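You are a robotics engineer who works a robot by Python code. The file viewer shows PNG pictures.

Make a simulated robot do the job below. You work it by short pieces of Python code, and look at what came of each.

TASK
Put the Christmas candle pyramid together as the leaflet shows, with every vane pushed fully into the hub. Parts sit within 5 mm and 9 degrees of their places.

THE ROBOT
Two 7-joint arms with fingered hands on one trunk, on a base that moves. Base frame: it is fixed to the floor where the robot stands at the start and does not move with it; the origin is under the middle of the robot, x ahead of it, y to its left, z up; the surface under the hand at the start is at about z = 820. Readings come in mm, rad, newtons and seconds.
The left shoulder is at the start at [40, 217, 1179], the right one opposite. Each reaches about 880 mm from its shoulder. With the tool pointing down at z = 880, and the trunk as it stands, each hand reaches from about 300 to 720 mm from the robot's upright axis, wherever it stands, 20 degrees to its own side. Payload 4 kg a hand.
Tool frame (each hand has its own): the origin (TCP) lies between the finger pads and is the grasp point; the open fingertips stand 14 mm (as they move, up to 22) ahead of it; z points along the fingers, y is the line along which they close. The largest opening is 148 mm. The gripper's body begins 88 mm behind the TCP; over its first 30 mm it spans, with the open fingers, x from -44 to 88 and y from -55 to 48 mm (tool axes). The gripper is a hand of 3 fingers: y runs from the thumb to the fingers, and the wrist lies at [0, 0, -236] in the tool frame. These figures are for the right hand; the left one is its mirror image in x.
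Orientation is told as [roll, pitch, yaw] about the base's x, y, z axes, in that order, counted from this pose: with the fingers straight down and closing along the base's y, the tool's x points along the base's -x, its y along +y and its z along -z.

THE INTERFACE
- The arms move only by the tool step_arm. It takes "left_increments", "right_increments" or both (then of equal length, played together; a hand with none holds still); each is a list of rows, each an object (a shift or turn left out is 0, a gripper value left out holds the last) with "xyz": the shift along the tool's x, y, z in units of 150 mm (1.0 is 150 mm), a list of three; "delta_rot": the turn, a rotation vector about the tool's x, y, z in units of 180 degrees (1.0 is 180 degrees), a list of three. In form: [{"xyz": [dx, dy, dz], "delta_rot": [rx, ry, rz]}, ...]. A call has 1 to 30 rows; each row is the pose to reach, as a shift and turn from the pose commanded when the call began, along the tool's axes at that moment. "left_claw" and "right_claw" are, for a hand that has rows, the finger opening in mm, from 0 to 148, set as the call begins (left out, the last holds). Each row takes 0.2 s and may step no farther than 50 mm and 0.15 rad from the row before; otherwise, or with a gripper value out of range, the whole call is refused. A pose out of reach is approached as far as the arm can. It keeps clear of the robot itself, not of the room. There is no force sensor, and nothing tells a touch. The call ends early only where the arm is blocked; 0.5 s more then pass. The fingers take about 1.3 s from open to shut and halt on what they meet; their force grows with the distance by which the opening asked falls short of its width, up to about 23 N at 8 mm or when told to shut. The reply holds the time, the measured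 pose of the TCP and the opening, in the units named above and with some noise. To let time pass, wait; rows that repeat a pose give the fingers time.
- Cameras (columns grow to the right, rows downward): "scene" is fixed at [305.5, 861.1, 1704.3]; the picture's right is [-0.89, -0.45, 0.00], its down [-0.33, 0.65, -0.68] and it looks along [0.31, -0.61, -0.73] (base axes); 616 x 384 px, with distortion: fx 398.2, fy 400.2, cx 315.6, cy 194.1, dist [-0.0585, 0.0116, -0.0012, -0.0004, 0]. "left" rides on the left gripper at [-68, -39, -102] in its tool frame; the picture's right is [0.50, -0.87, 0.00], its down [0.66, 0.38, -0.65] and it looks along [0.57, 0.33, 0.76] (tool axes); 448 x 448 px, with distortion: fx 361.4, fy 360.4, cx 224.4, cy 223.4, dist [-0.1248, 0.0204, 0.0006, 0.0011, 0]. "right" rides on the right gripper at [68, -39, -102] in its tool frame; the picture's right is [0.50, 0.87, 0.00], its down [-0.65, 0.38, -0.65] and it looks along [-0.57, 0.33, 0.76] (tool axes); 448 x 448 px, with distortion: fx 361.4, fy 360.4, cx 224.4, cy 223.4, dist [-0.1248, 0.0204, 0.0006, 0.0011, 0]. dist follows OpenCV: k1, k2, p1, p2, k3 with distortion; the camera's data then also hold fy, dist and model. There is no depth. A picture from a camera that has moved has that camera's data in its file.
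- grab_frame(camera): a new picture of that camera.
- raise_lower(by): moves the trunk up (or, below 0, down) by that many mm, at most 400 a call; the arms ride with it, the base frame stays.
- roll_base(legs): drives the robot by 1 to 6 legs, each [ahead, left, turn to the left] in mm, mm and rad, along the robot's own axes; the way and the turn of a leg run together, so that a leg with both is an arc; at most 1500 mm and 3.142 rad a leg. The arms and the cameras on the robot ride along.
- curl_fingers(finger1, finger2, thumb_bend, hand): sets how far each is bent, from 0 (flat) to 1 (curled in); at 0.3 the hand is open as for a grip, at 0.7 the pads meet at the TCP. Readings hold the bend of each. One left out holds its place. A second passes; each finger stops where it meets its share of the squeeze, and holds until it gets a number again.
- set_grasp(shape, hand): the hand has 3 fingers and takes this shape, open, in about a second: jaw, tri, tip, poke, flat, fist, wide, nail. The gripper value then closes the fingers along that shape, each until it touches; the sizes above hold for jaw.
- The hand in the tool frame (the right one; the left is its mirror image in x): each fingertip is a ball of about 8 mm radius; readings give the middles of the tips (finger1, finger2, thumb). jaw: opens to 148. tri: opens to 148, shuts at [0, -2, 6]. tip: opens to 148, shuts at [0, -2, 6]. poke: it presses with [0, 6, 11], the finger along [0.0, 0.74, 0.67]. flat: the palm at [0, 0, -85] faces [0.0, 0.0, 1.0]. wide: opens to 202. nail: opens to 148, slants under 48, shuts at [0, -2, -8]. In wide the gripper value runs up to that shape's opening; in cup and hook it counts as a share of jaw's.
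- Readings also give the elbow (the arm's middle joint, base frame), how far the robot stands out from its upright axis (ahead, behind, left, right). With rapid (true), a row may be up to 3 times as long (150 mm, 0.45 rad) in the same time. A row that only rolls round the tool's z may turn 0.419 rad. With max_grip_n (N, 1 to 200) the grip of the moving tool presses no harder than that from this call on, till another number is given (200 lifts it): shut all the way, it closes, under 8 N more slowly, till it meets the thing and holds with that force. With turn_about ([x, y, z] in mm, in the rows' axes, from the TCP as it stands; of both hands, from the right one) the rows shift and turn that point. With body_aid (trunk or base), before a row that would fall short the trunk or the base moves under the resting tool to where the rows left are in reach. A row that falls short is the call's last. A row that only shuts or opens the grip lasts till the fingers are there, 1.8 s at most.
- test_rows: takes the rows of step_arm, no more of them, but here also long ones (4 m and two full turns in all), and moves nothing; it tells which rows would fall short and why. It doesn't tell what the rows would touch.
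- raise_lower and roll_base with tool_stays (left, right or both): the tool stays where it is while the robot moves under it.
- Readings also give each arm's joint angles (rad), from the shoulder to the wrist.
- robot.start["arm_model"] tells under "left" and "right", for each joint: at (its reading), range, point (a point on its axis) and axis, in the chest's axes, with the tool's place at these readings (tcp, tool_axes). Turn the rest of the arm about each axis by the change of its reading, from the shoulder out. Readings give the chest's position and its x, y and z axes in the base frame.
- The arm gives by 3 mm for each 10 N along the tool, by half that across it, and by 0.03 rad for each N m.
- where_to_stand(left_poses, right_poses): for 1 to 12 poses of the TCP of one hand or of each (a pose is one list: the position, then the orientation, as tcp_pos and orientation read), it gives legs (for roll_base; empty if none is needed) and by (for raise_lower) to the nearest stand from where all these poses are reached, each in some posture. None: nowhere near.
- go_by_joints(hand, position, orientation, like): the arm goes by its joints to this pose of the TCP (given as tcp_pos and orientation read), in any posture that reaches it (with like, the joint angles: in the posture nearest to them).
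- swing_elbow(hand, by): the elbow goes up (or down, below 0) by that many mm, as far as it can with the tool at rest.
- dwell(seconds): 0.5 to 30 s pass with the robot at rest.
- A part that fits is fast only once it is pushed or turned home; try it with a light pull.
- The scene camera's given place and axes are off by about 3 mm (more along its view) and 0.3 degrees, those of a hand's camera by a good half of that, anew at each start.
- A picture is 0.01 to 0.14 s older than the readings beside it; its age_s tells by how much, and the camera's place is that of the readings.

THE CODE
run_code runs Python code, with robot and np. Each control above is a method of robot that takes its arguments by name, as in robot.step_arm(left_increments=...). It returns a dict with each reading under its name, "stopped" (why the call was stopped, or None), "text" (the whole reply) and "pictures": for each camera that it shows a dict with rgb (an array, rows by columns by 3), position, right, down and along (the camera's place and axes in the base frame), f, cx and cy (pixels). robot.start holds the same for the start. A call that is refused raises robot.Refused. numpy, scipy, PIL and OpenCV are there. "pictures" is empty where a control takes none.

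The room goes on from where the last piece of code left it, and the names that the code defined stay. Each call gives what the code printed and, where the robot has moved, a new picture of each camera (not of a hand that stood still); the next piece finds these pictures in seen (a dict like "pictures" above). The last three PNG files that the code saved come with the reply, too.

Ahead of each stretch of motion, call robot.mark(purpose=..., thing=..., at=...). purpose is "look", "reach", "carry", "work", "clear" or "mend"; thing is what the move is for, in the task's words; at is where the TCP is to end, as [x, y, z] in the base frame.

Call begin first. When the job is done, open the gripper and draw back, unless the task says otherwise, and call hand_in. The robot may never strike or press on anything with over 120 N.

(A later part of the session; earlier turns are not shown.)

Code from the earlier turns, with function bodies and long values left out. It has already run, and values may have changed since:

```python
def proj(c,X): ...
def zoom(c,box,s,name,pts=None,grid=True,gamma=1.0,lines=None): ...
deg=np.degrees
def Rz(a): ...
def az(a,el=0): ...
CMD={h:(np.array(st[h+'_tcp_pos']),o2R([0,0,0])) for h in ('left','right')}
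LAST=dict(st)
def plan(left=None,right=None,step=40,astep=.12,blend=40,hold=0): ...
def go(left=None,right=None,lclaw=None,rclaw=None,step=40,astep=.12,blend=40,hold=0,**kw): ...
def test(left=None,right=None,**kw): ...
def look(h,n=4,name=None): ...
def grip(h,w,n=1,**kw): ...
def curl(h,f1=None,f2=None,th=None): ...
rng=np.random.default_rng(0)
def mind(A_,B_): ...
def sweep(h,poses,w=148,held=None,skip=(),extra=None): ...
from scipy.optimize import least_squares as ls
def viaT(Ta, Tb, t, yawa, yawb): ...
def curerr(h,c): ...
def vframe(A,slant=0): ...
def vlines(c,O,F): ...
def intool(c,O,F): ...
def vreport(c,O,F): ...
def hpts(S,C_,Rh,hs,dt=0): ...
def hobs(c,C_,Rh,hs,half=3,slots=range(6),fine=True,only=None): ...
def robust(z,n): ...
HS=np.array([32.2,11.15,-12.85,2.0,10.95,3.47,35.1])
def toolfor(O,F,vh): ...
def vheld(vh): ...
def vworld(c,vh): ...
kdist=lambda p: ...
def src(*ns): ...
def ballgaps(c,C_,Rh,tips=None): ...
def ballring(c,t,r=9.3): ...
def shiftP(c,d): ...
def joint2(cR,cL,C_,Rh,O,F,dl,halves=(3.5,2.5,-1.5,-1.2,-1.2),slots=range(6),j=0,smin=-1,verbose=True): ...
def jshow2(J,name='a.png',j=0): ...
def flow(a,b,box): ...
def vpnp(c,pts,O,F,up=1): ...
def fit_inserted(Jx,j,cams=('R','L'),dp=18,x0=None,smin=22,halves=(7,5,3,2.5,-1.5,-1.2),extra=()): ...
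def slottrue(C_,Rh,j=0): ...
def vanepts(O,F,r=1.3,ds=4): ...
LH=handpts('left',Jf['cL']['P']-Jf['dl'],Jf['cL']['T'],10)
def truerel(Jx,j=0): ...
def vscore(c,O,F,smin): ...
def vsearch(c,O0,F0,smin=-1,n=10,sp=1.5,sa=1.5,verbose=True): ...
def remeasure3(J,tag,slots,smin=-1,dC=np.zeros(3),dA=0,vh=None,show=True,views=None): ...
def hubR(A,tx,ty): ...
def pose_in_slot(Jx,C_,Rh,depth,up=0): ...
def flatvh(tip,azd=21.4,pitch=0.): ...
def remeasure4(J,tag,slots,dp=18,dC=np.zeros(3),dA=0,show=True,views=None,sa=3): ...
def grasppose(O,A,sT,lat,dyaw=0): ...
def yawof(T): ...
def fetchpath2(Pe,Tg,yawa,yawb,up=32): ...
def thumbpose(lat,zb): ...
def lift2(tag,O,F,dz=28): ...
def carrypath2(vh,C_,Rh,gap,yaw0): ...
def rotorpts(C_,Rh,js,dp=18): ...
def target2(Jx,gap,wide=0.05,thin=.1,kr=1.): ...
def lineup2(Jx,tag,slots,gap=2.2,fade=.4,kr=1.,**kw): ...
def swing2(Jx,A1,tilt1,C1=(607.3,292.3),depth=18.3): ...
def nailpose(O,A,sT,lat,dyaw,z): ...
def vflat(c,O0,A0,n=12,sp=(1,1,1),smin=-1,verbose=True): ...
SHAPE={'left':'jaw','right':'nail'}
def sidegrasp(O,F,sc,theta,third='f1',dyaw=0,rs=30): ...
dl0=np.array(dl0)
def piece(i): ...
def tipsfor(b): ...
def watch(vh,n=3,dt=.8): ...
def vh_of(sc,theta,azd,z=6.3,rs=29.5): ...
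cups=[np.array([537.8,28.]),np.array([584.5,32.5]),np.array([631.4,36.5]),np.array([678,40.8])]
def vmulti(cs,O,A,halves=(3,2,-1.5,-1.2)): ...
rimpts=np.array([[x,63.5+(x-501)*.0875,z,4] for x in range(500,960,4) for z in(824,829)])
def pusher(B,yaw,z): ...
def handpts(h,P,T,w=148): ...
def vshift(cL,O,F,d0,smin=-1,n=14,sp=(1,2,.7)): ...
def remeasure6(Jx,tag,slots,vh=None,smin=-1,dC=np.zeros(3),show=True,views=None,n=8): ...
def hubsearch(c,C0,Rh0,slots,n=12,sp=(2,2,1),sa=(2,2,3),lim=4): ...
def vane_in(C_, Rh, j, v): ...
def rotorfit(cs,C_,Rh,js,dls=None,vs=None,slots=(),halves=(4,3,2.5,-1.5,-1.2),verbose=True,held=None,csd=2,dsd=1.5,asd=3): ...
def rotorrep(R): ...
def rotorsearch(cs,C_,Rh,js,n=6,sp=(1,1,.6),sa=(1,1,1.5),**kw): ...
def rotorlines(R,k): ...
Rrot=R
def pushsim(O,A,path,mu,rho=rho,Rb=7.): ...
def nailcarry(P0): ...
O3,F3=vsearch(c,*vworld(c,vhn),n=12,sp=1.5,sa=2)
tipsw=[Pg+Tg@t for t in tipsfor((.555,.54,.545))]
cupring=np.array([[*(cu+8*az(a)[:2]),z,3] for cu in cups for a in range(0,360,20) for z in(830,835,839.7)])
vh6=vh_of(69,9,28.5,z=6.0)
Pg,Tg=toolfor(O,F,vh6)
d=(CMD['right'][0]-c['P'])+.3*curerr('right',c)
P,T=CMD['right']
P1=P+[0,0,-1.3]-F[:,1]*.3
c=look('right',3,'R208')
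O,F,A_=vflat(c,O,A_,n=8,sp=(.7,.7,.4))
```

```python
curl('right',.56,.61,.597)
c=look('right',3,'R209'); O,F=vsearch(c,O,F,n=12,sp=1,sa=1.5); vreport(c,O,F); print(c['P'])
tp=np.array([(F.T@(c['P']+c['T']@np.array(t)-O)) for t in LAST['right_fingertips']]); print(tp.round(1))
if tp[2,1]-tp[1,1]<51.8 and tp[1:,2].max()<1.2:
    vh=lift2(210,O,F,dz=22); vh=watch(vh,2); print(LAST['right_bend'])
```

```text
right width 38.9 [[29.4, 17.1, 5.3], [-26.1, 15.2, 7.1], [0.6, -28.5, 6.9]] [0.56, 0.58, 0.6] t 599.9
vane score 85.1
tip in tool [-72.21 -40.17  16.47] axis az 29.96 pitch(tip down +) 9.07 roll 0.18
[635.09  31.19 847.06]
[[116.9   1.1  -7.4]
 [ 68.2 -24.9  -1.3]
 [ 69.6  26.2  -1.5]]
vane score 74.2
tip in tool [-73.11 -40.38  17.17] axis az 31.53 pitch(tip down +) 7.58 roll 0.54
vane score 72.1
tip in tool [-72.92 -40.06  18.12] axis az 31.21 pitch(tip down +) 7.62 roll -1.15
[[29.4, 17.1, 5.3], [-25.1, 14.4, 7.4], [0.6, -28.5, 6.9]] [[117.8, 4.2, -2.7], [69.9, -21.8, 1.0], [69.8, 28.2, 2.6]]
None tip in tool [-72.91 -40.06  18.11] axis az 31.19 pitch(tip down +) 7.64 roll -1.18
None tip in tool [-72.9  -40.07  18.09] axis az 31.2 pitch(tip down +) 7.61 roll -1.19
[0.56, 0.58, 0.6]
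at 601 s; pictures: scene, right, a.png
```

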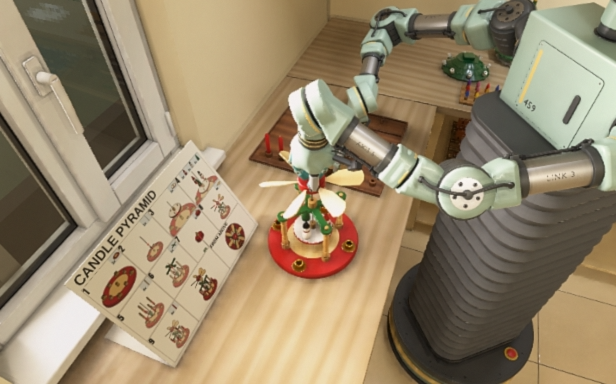

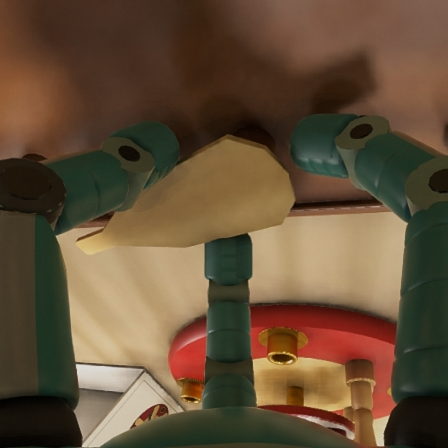

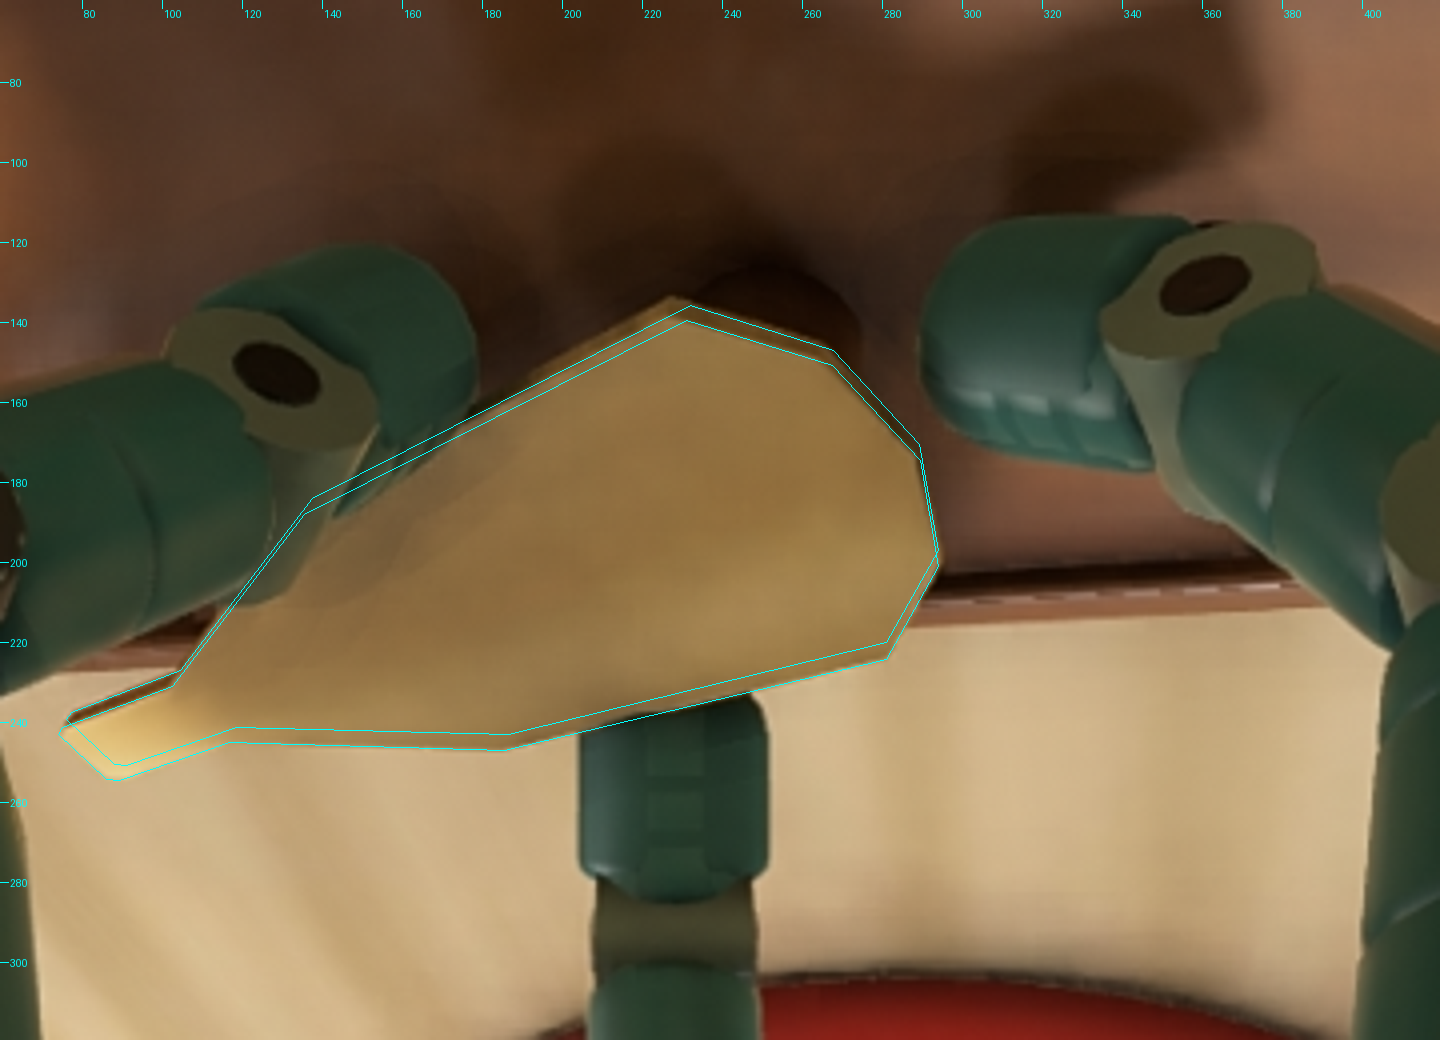

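```python
c=look('right',5,'R210'); res=[]
for az0 in(28,29.5,31):
  for z0,p0 in((16.3,9),(17.2,10)):
    O,F=vsearch(c,*vworld(c,flatvh((-72.3,-39.5,z0),az0,p0)),n=6,sp=.7,sa=1); res.append((vscore(c,O,F,-1),O,F))
res.sort(key=lambda x:-x[0]); _,O,F=res[0]; vreport(c,O,F); vh=intool(c,O,F)
print([(F.T@(c['P']+c['T']@np.array(t)-O)).round(1).tolist() for t in LAST['right_fingertips']],LAST['right_bend'])
zoom(c,(60,100,360,290),5,'a.png',lines=vlines(c,O,F),gamma=.7)
cL=look('left',3,'L210'); R=rotorsearch([cL],Rrot['C'],Rrot['Rh'],[3,4],n=6,vs=Rrot['vs'])
c_,ls_=rotorlines(R,0); zoom(c_,(0,0,448,330),3,'b.png',lines=ls_)
```

```text
vane score 87.1
vane score 87.1
vane score 87.4
vane score 87.0
vane score 72.2
vane score 72.1
tip in tool [-71.94 -39.94  17.31] axis az 29.62 pitch(tip down +) 9.34 roll -0.69
[[116.7, 0.6, -7.0], [68.3, -24.1, -1.5], [69.5, 25.9, -0.6]] [0.56, 0.58, 0.6]
score 95.5 hub [ 609.1  288.6 1046.7] az 332.2 tilt [1.1 3.2] dl [] [(0, None, 62), (0, 3, 31), (0, 4, 25)]
  slot 3 [18.5  0.  -0.1  4.1 -2.7 -0.2] depth sd 0.37
  slot 4 [16.6 -0.2 -0.   0.1 -2.8  0.2] depth sd 0.32
at 601 s; pictures: a.png, b.png
```

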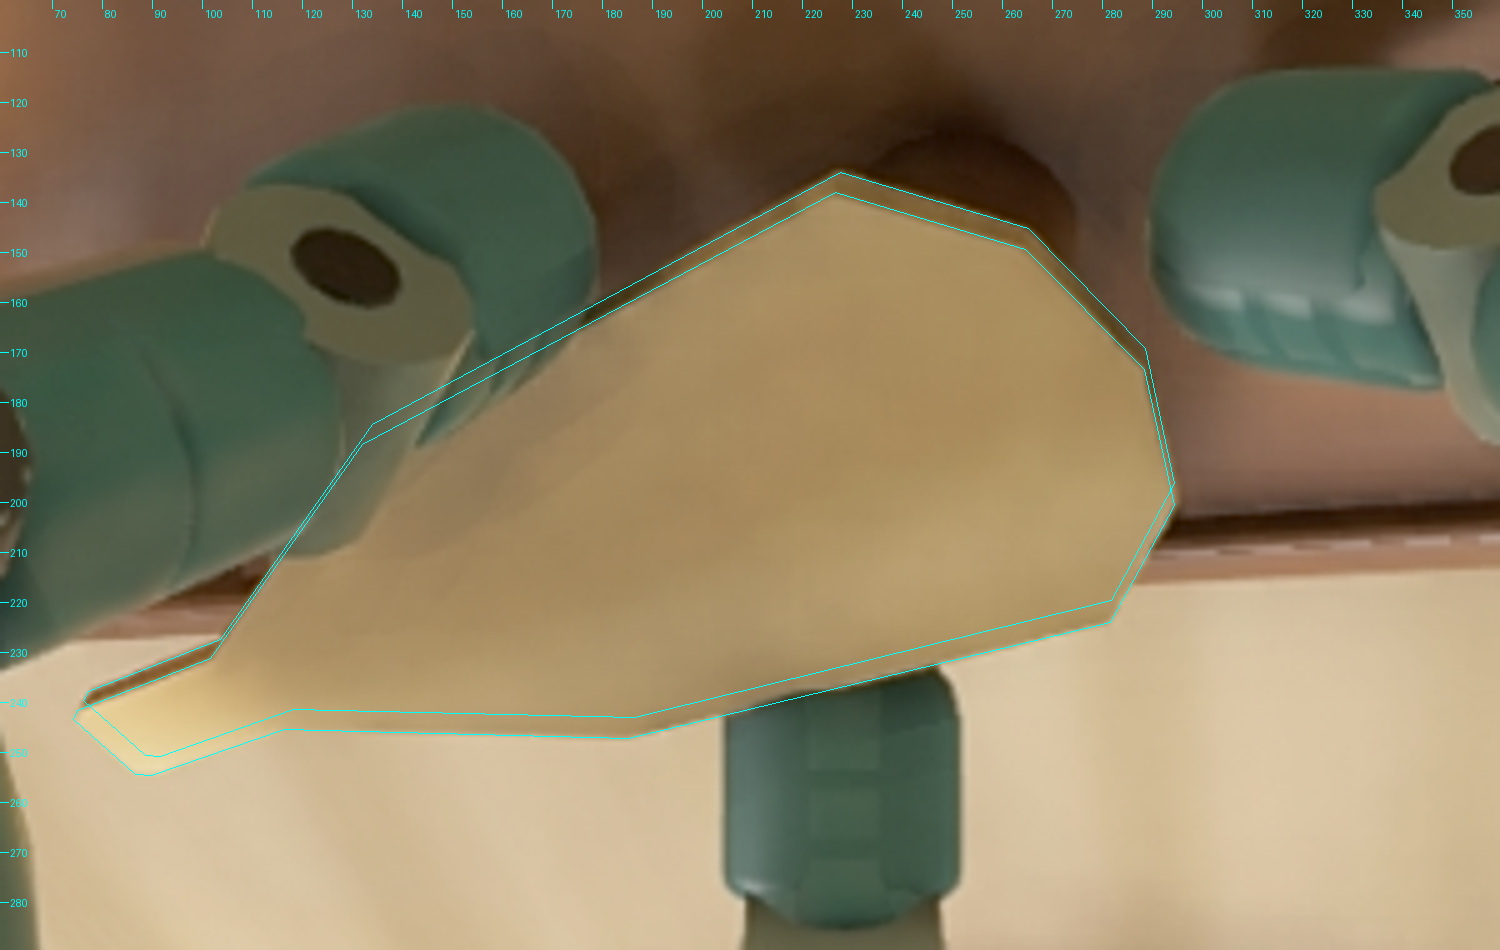

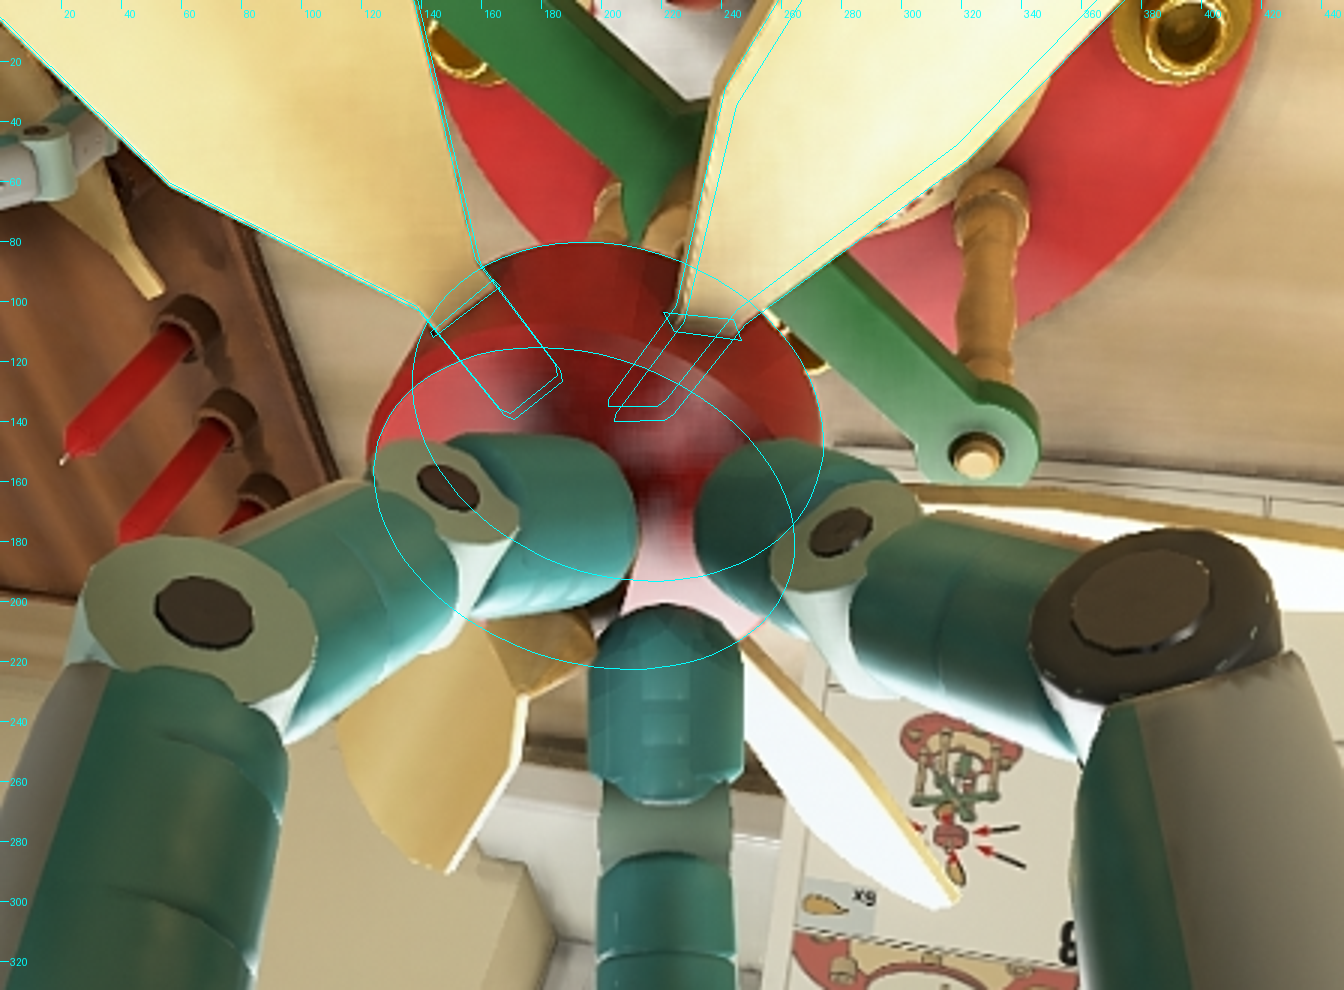

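```python
Jx=dict(C=R['C']-dl0,Rh=R['Rh']@Rz(-60),dl=dl0); VSx={4:R['vs'][3],5:R['vs'][4]}
nb5=vanepts(*vane_in(Jx['C'],Jx['Rh'],5,VSx[5])); rot_=rotorpts(Jx['C'],Jx['Rh'],[1,2,3,4])
M,Ft=slottrue(Jx['C'],Jx['Rh'])
for dp in(-7,0,8,14,18.3): 
    Pq,Tq=toolfor(M-Ft[:,0]*dp,Ft,vh); print(dp,[round(mind(handpts('right',Pq,Tq,w_),nb5),1) for w_ in([52,42,41],[52,52,56])],round(mind(handpts('right',Pq,Tq,[52,42,41]),LH),1))
yaw0=yawof(CMD['right'][1])%360
W=carrypath2(vh,Jx['C'],Jx['Rh'],7.0,yaw0)
P,T=CMD['right']; Pe,Te=W[-1][:2]; yb=yawof(Te)%360; Pv=W[-2][0]; print(Pv,Pe)
W=[(P+[-6,0,70],viaT(T,Te,.3,yaw0,yb)),(np.array([622,55,1020.]),viaT(T,Te,.8,yaw0,yb)),(Pv,Te),(Pe,Te,14)]
ps=plan(right=W,blend=35,astep=.11,step=34)['right']
sweep('right',ps,w=[52,42,41],skip=('santa','tree','snow','disc','shaft'),extra={'rotor':rot_,'LH':LH,'nb':nb5})
sweep('right',ps[:-2],w=[52,42,41],held=vheld(vh),skip=('santa','tree','snow','disc','shaft'),extra={'rotor':rot_,'LH':LH,'nb':nb5})
r=test(right=W+[toolfor(M-Ft[:,0]*22,Ft,vh)],blend=35,astep=.11,step=34)
```

```text
-7 [np.float64(27.1), np.float64(25.5)] 70.8
0 [np.float64(21.0), np.float64(19.3)] 64.3
8 [np.float64(14.3), np.float64(12.5)] 56.9
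14 [np.float64(9.2), np.float64(7.6)] 51.4
18.3 [np.float64(5.7), np.float64(3.9)] 47.5
[ 614.13  116.98 1077.44] [ 611.9   171.24 1066.73]
closest [('nb', (np.float64(27.1), 17)), ('rotor', (np.float64(63.5), 17)), ('hub', (np.float64(64.9), 17)), ('cand1', (np.float64(66.7), 2)), ('LH', (np.float64(70.8), 17))] of 18
closest [('hub', (np.float64(19.9), 15)), ('cand1', (np.float64(33.4), 0)), ('rotor', (np.float64(41.4), 15)), ('nb', (np.float64(41.9), 15)), ('csk1', (np.float64(44.8), 0))] of 16
19 rows: every row is in reach
right fingertips at the last pose, as now bent (base frame): [[618.0, 167.0, 1057.0], [591.0, 211.0, 1041.0], [633.0, 218.0, 1070.0]]
at 601 s; pictures: scene
```

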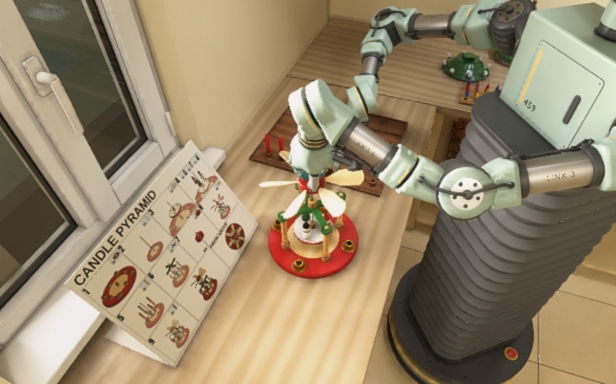

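```python
def remeasure7(Jx,tag,slots,vh=None,smin=-1,dC=np.zeros(3),show=True,views=None,n=3):
    cR,cL=views or (look('right',3,'R%s'%tag),look('left',3,'L%s'%tag))
    O,F=vsearch(cR,*vworld(cR,vh or intool(Jx['cR'],Jx['O'],Jx['F'])),smin=smin,n=12,sp=1,sa=1.2)
    Rr=rotorsearch([cL],Jx['C']+Jx['dl']+dC,Jx['Rh'],[4,5],n=n,vs=Jx.get('vs',VSx)); CLx,RLx=Rr['C'],Rr['Rh']
    dl=vshift(cL,O,F,dl0,smin); best=None
    for i in range(14):
        C1=CLx-dl+rng.normal(0,1.,3)*(i>0)
        for hf in(4,2.5,-1.5,-1):
            S,p,nn=hobs(cR,C1,RLx,HS,abs(hf),slots,hf<0)
            if len(S)<5: break
            C1=C1+ls(lambda x:np.r_[((proj(cR,hpts(S,C1+x,RLx,HS))-p)*nn).sum(1)/.4,(C1+x-CLx+dl)/.5],np.zeros(3),loss=lambda z:robust(z,len(S))).x
        else:
            sc=np.exp(-(((proj(cR,hpts(S,C1,RLx,HS))-p)*nn).sum(1)/.35)**2).sum()
            if best is None or sc>best[0]: best=(sc,C1)
    print('hub in right cam',round(best[0],1),best[1].round(1))
    Jn=joint2(cR,cL,best[1],RLx,O,F,(CLx-best[1]+dl)/2,slots=slots,smin=smin,halves=(3,2.5,-1.5,-1.2,-1.2) if slots else (3,2.5,-1.5)); truerel(Jn); Jn['vs']=Rr['vs']; Jn['Rr']=Rr
    print('balls',ballgaps(shiftP(cL,Jn['dl']),Jn['C'],Jn['Rh']),'t',LAST['time'])
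    if show: jshow2(Jn)
    return Jn
remeasure5=remeasure7
robot.mark(purpose='carry',thing='vane',at=W[-1][0].tolist())
go(right=W,blend=35,astep=.11,step=34)
J=remeasure7(Jx,211,[0],vh=vh)
```

```text
vane score 80.6
score 110.4 hub [ 609.5  288.5 1046.3] az 272.3 tilt [1.3 3.2] dl [] [(0, None, 61), (0, 4, 37), (0, 5, 41)]
  slot 4 [19.   0.2 -0.1  4.  -2.5 -1.3] depth sd 0.33
  slot 5 [16.2 -0.  -0.1  0.4 -2.6 -0.1] depth sd 0.18
vane in left 40.3 [ 0.5 -4.2  0.7]
hub in right cam 23.7 [ 609.8  292.2 1045. ]
n [94, 45, 28, 61] slot pts [10, 0] rms [0.51, 0.55, 0.43, 0.47] dl [-0.3 -3.7  1.6]
hub [ 609.8  292.3 1044.9] az 272.4 tilt [1.2 3.2] vane az 271.8 line offset 2.1
tip in slot [gap,wide,thin] [5.64 3.45 2.  ] +- [0.11 0.14 0.13] [roll,pitch,yaw] [ 0.  -6.   3.2] +- [0.3 0.3 0.3]
tip in tool [-71.36 -40.07  17.17] axis az 29.41 pitch(tip down +) 10.16 roll -1.01
TRUE tip [5.98 3.1  1.5 ] mouth [0.   3.13 1.39] rot [-0.  -1.1 -0.2] vane elev 9.9
balls [(158, np.float64(27.8), np.float64(-0.0)), (80, np.float64(30.7), np.float64(0.3)), (119, np.float64(24.6), np.float64(13.5))] t 605.5
at 605 s; pictures: scene, right, a.png
```

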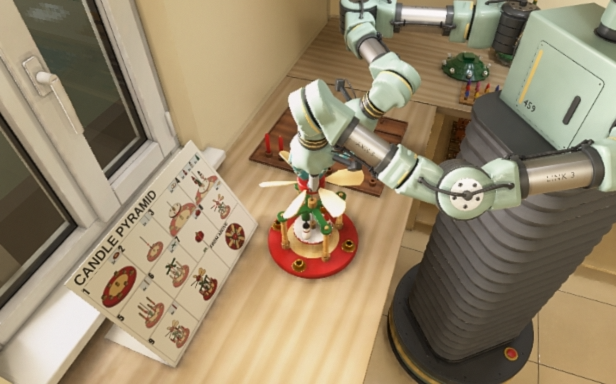

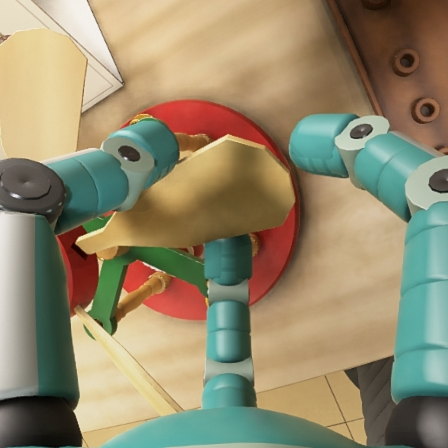

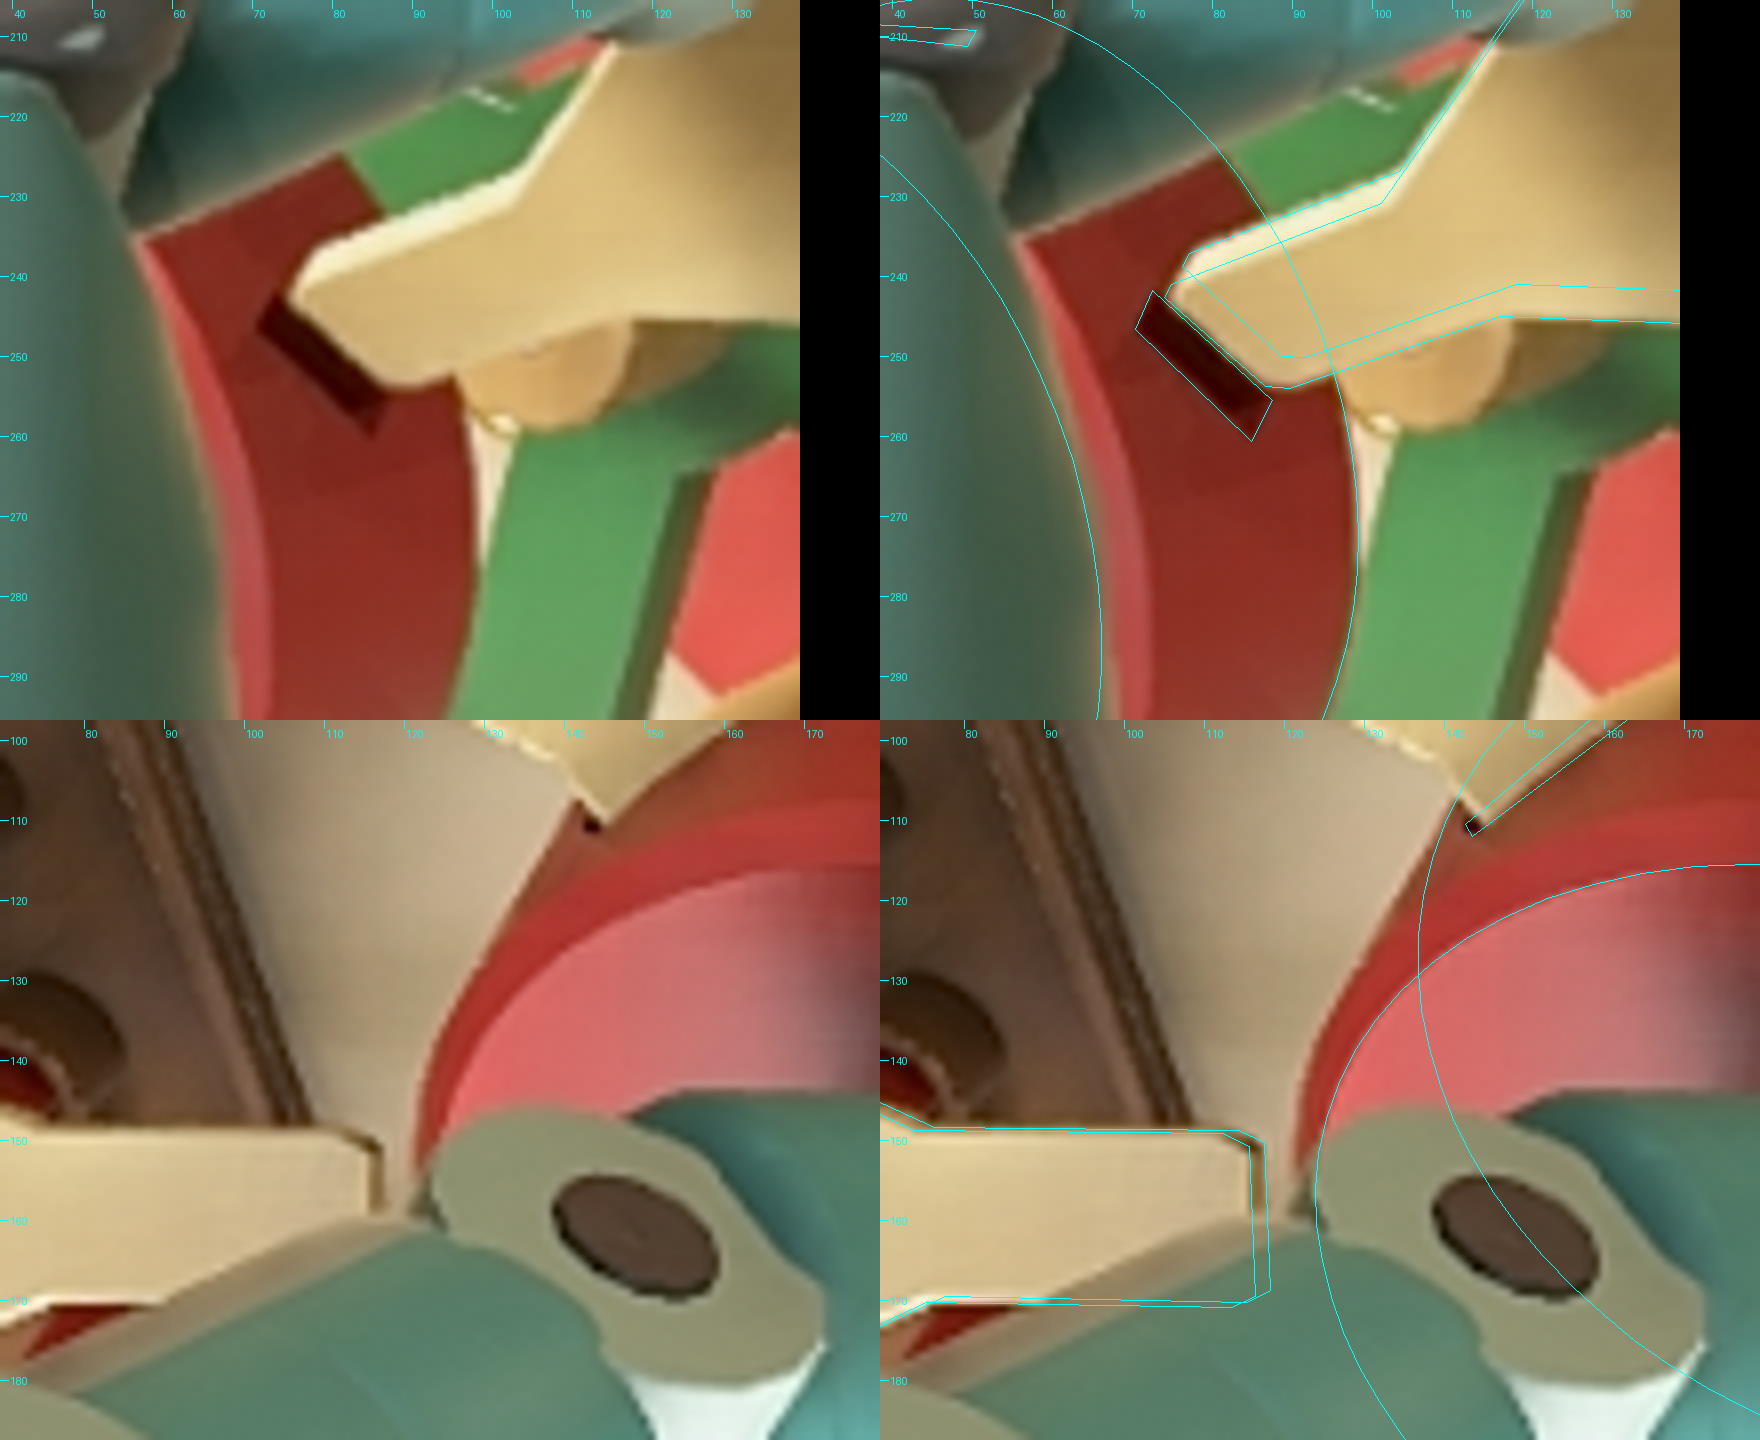

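```python
print(remeasure5 is remeasure7)
J=lineup2(J,212,[0],gap=1.6,fade=.3)
```

```text
True
vane score 71.8
score 124.4 hub [ 609.5  288.4 1045.8] az 272.6 tilt [1.5 3.1] dl [] [(0, None, 60), (0, 4, 38), (0, 5, 42)]
  slot 4 [18.3 -0.   0.   0.4 -2.6  0.2] depth sd 0.31
  slot 5 [16.3 -0.2 -0.1  0.3 -2.7 -0.4] depth sd 0.18
vane in left 35.4 [ 2.1 -3.1  0. ]
hub in right cam 23.7 [ 608.   291.3 1045.5]
n [89, 47, 29, 60] slot pts [11, 0] rms [0.65, 0.82, 0.53, 0.57] dl [ 1.1 -2.4  1.1]
hub [ 608.   291.1 1045.7] az 272.6 tilt [1.1 3.1] vane az 272.7 line offset -0.0
tip in slot [gap,wide,thin] [ 1.45 -0.18 -0.35] +- [0.14 0.15 0.14] [roll,pitch,yaw] [-0.4 -5.3  3.6] +- [0.3 0.3 0.3]
tip in tool [-71.38 -40.08  17.2 ] axis az 29.43 pitch(tip down +) 10.12 roll -1.08
TRUE tip [ 1.41 -0.26 -0.48] mouth [ 0.   -0.27 -0.48] rot [-0.4 -0.3  0.2] vane elev 9.4
balls [(158, np.float64(27.6), np.float64(-0.4)), (79, np.float64(30.4), np.float64(0.3)), (119, np.float64(24.4), np.float64(13.2))] t 606.6
at 607 s; pictures: scene, right, a.png
```

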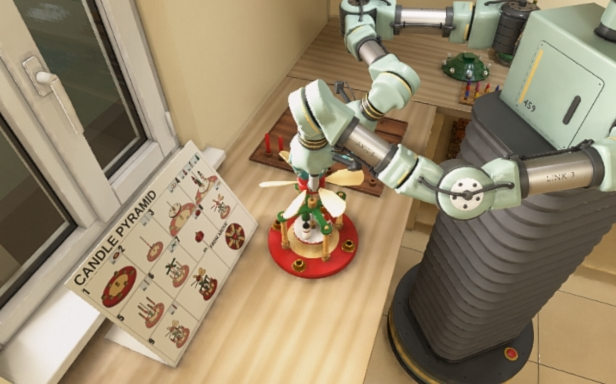

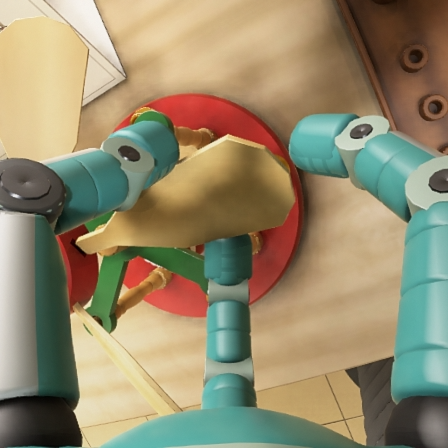

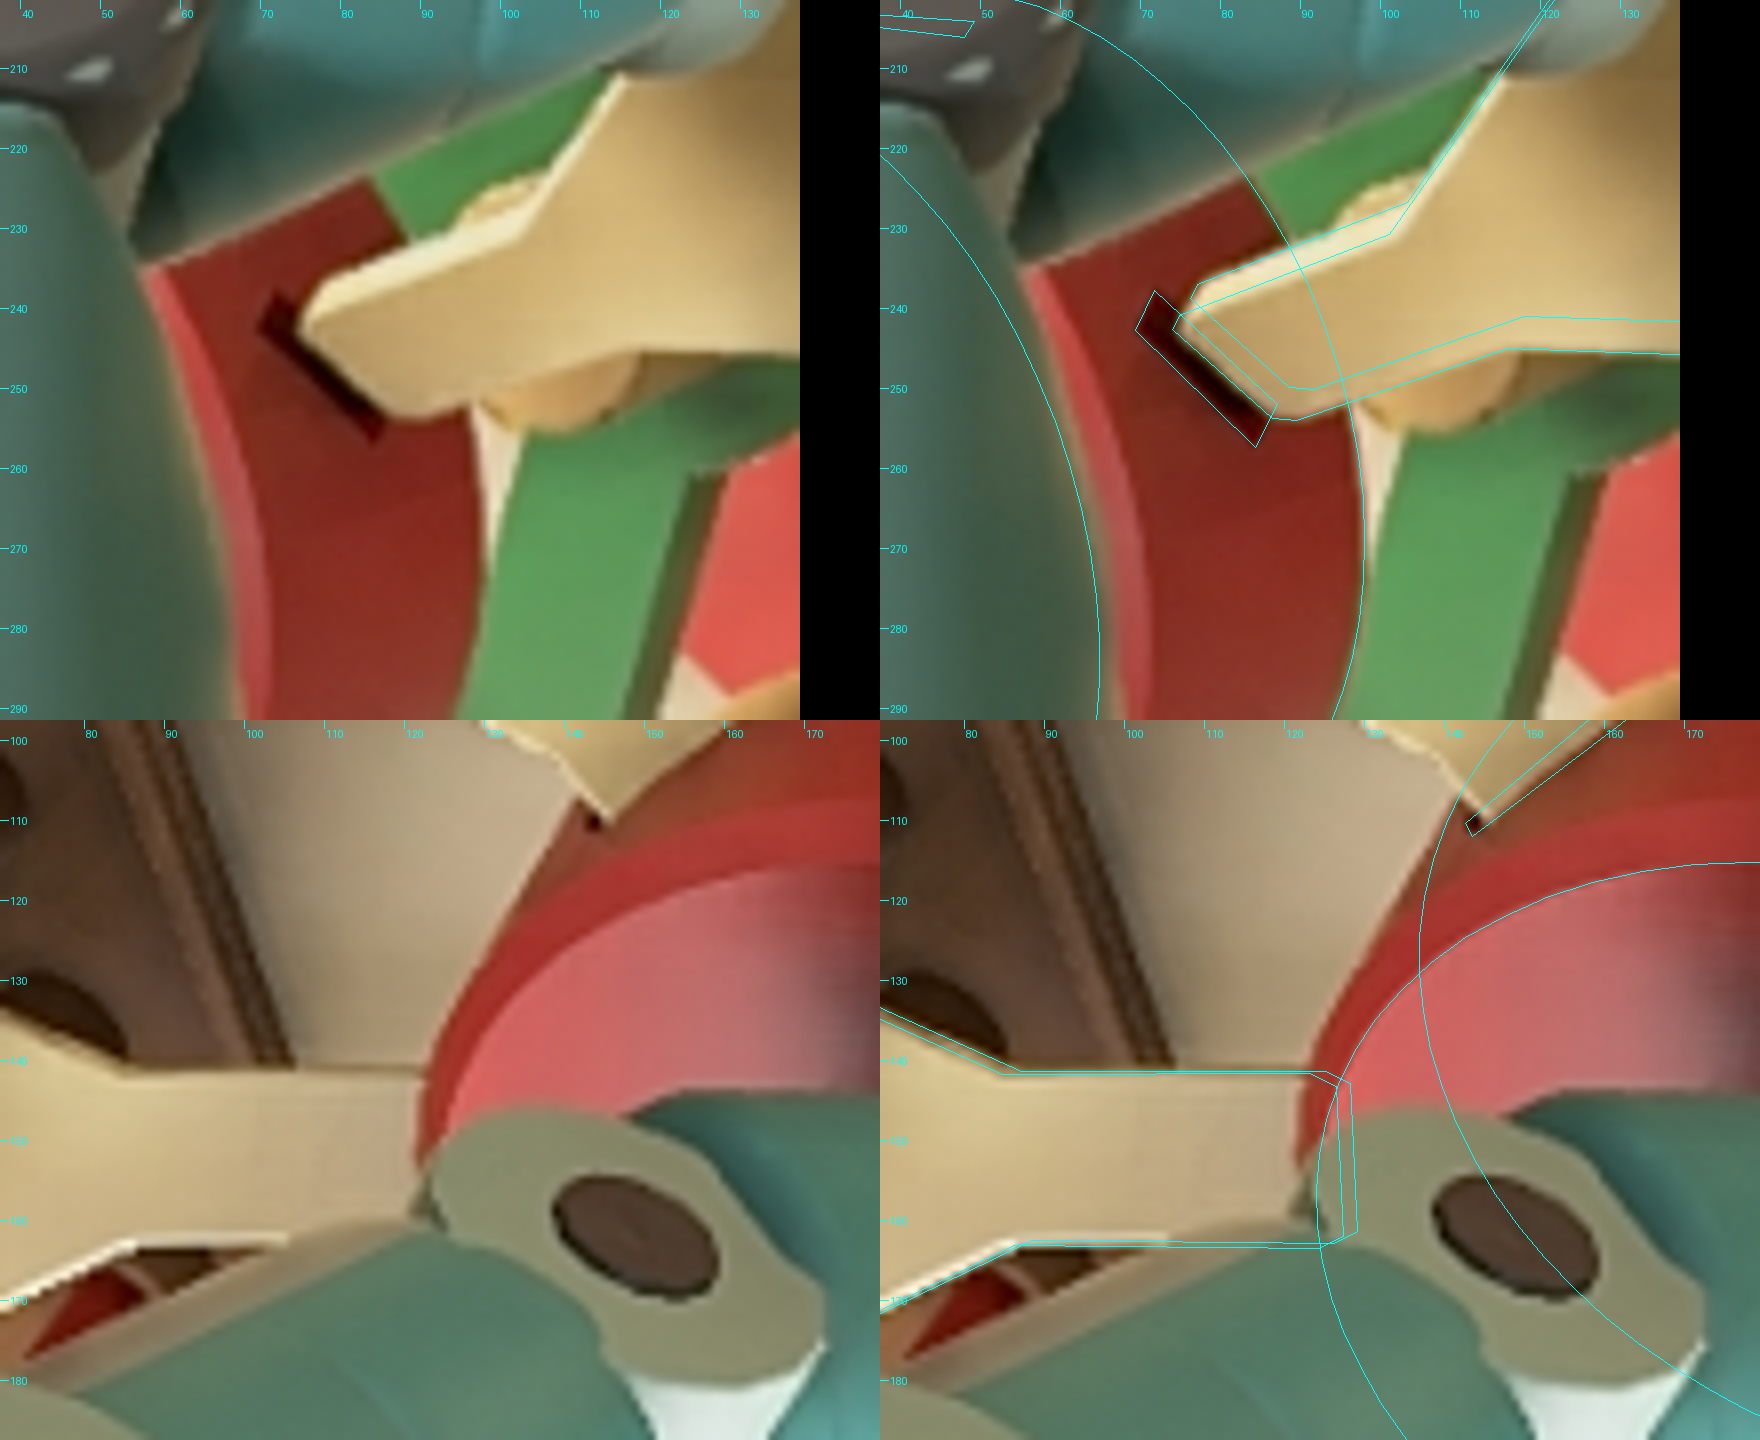

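```python
W=[(*target2(J,g,kr=0)[:2],s) for g,s in((1.1,.9),(.4,.9),(-1,1),(-8,2))]
robot.mark(purpose='work',thing='vane',at=W[-1][0].tolist())
go(right=W,blend=.1)
J=remeasure7(J,213,[],smin=10)
```

```text
vane score 55.0
score 125.3 hub [ 608.8  288.7 1046. ] az 270.9 tilt [2.5 2.6] dl [] [(0, None, 61), (0, 4, 42), (0, 5, 39)]
  slot 4 [18.3  0.  -0.1  0.4 -2.7  0.2] depth sd 0.3
  slot 5 [16.4 -0.2 -0.1  0.3 -2.8 -0.4] depth sd 0.2
vane in left 26.3 [ 2.6 -3.7 -0.4]
hub in right cam 29.4 [ 607.4  291.9 1045.8]
n [72, 30, 35, 62] slot pts [0, 0] rms [0.8, 0.95, 0.6, 0.6] dl [ 1.1 -3.2  0.8]
hub [ 607.4  292.  1045.7] az 272.8 tilt [2.4 2.6] vane az 272.8 line offset -1.3
tip in slot [gap,wide,thin] [-7.09 -1.23  0.52] +- [0.24 1.58 1.08] [roll,pitch,yaw] [ 0.9 -4.5  2.9] +- [0.4 2.6 3.6]
tip in tool [-71.08 -41.08  15.3 ] axis az 30.16 pitch(tip down +) 8.75 roll -0.73
TRUE tip [-7.08 -0.81  1.13] mouth [-0.   -0.88  1.09] rot [ 0.9  0.4 -0.6] vane elev 7.9
balls [(157, np.float64(27.4), np.float64(-0.3)), (77, np.float64(30.6), np.float64(0.4)), (118, np.float64(24.1), np.float64(13.3))] t 608.5
at 608 s; pictures: scene, right, a.png
```

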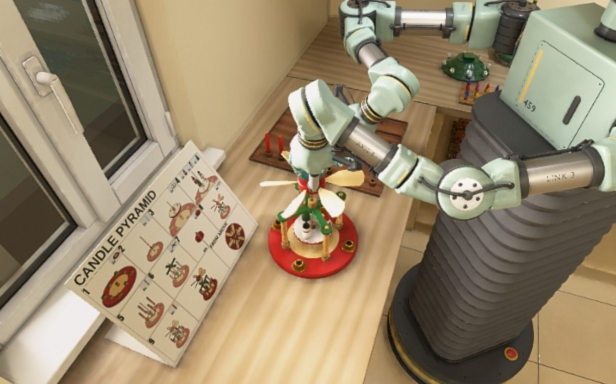

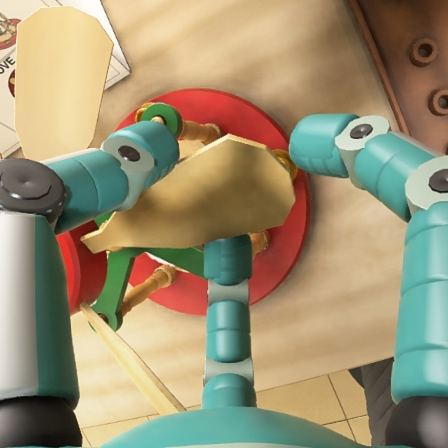

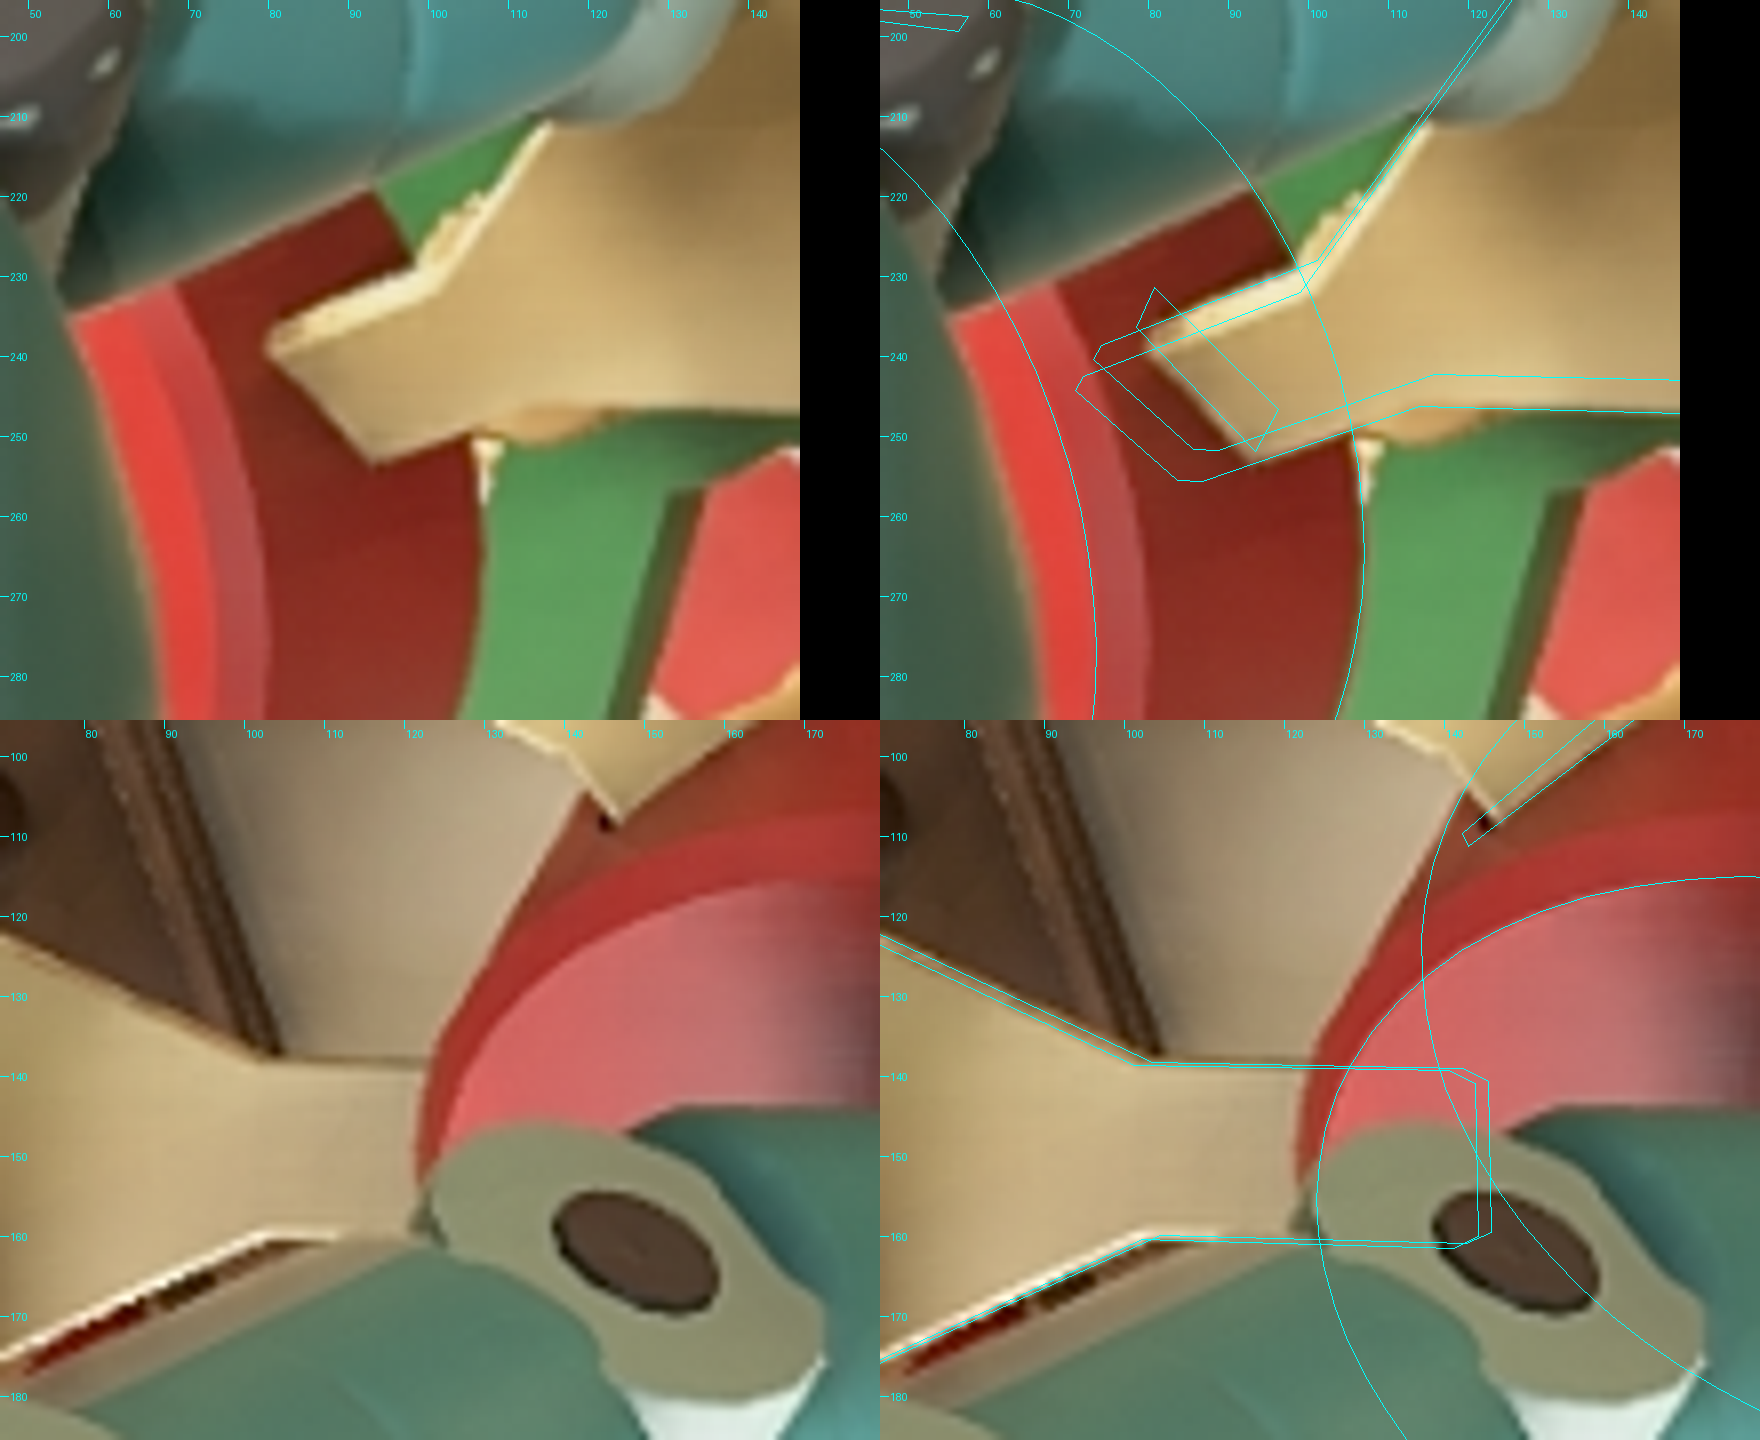

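```python
W=[]
for g,s in((-18,2.5),(-22.3,1.6)):
    P_,T_,_=target2(J,g,kr=0,thin=.5); W.append((P_+[0,0,-.4],T_,s))
print([w[0].round(1) for w in W],CMD['right'][0].round(1))
robot.mark(purpose='work',thing='vane',at=W[-1][0].tolist())
go(right=W,blend=.1)
J=remeasure7(J,214,[],smin=21,dC=np.array([0,2.,0]))
```

```text
[array([ 611.5,  195.4, 1059.4]), array([ 611.3,  199.6, 1058.8])] [ 611.1  184.5 1061.5]
vane score 40.4
score 95.2 hub [ 608.7  292.  1046.2] az 272.4 tilt [ 2.2 -0.7] dl [] [(0, None, 60), (0, 4, 43), (0, 5, 8)]
  slot 4 [18.3 -0.6  0.4  0.3 -3.6 -0.8] depth sd 0.3
  slot 5 [13.  -0.   0.   1.4 -3.6  5.1] depth sd 0.68
vane in left 16.7 [ 0.9 -1.8  1.4]
hub in right cam 36.2 [ 608.6  294.6 1044.8]
n [57, 31, 45, 59] slot pts [0, 0] rms [0.73, 0.62, 0.71, 0.31] dl [-0.2 -2.5  1.8]
hub [ 608.5  294.6 1044.8] az 278.2 tilt [ 2.  -0.8] vane az 272.7 line offset -0.7
tip in slot [gap,wide,thin] [-18.86  -2.55  -0.29] +- [0.27 0.43 0.32] [roll,pitch,yaw] [ -0.1 -10.7   0.4] +- [0.4 1.5 2.2]
tip in tool [-70.56 -40.86  15.54] axis az 30.24 pitch(tip down +) 8.99 roll -0.77
TRUE tip [-18.93  -1.42   1.33] mouth [-0.12 -2.4   3.24] rot [-0.4 -5.8 -3. ] vane elev 8.1
balls [(167, np.float64(27.3), np.float64(-1.0)), (79, np.float64(28.8), np.float64(-0.7)), (121, np.float64(22.6), np.float64(11.8))] t 610.6
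at 611 s; pictures: scene, right, a.png
```

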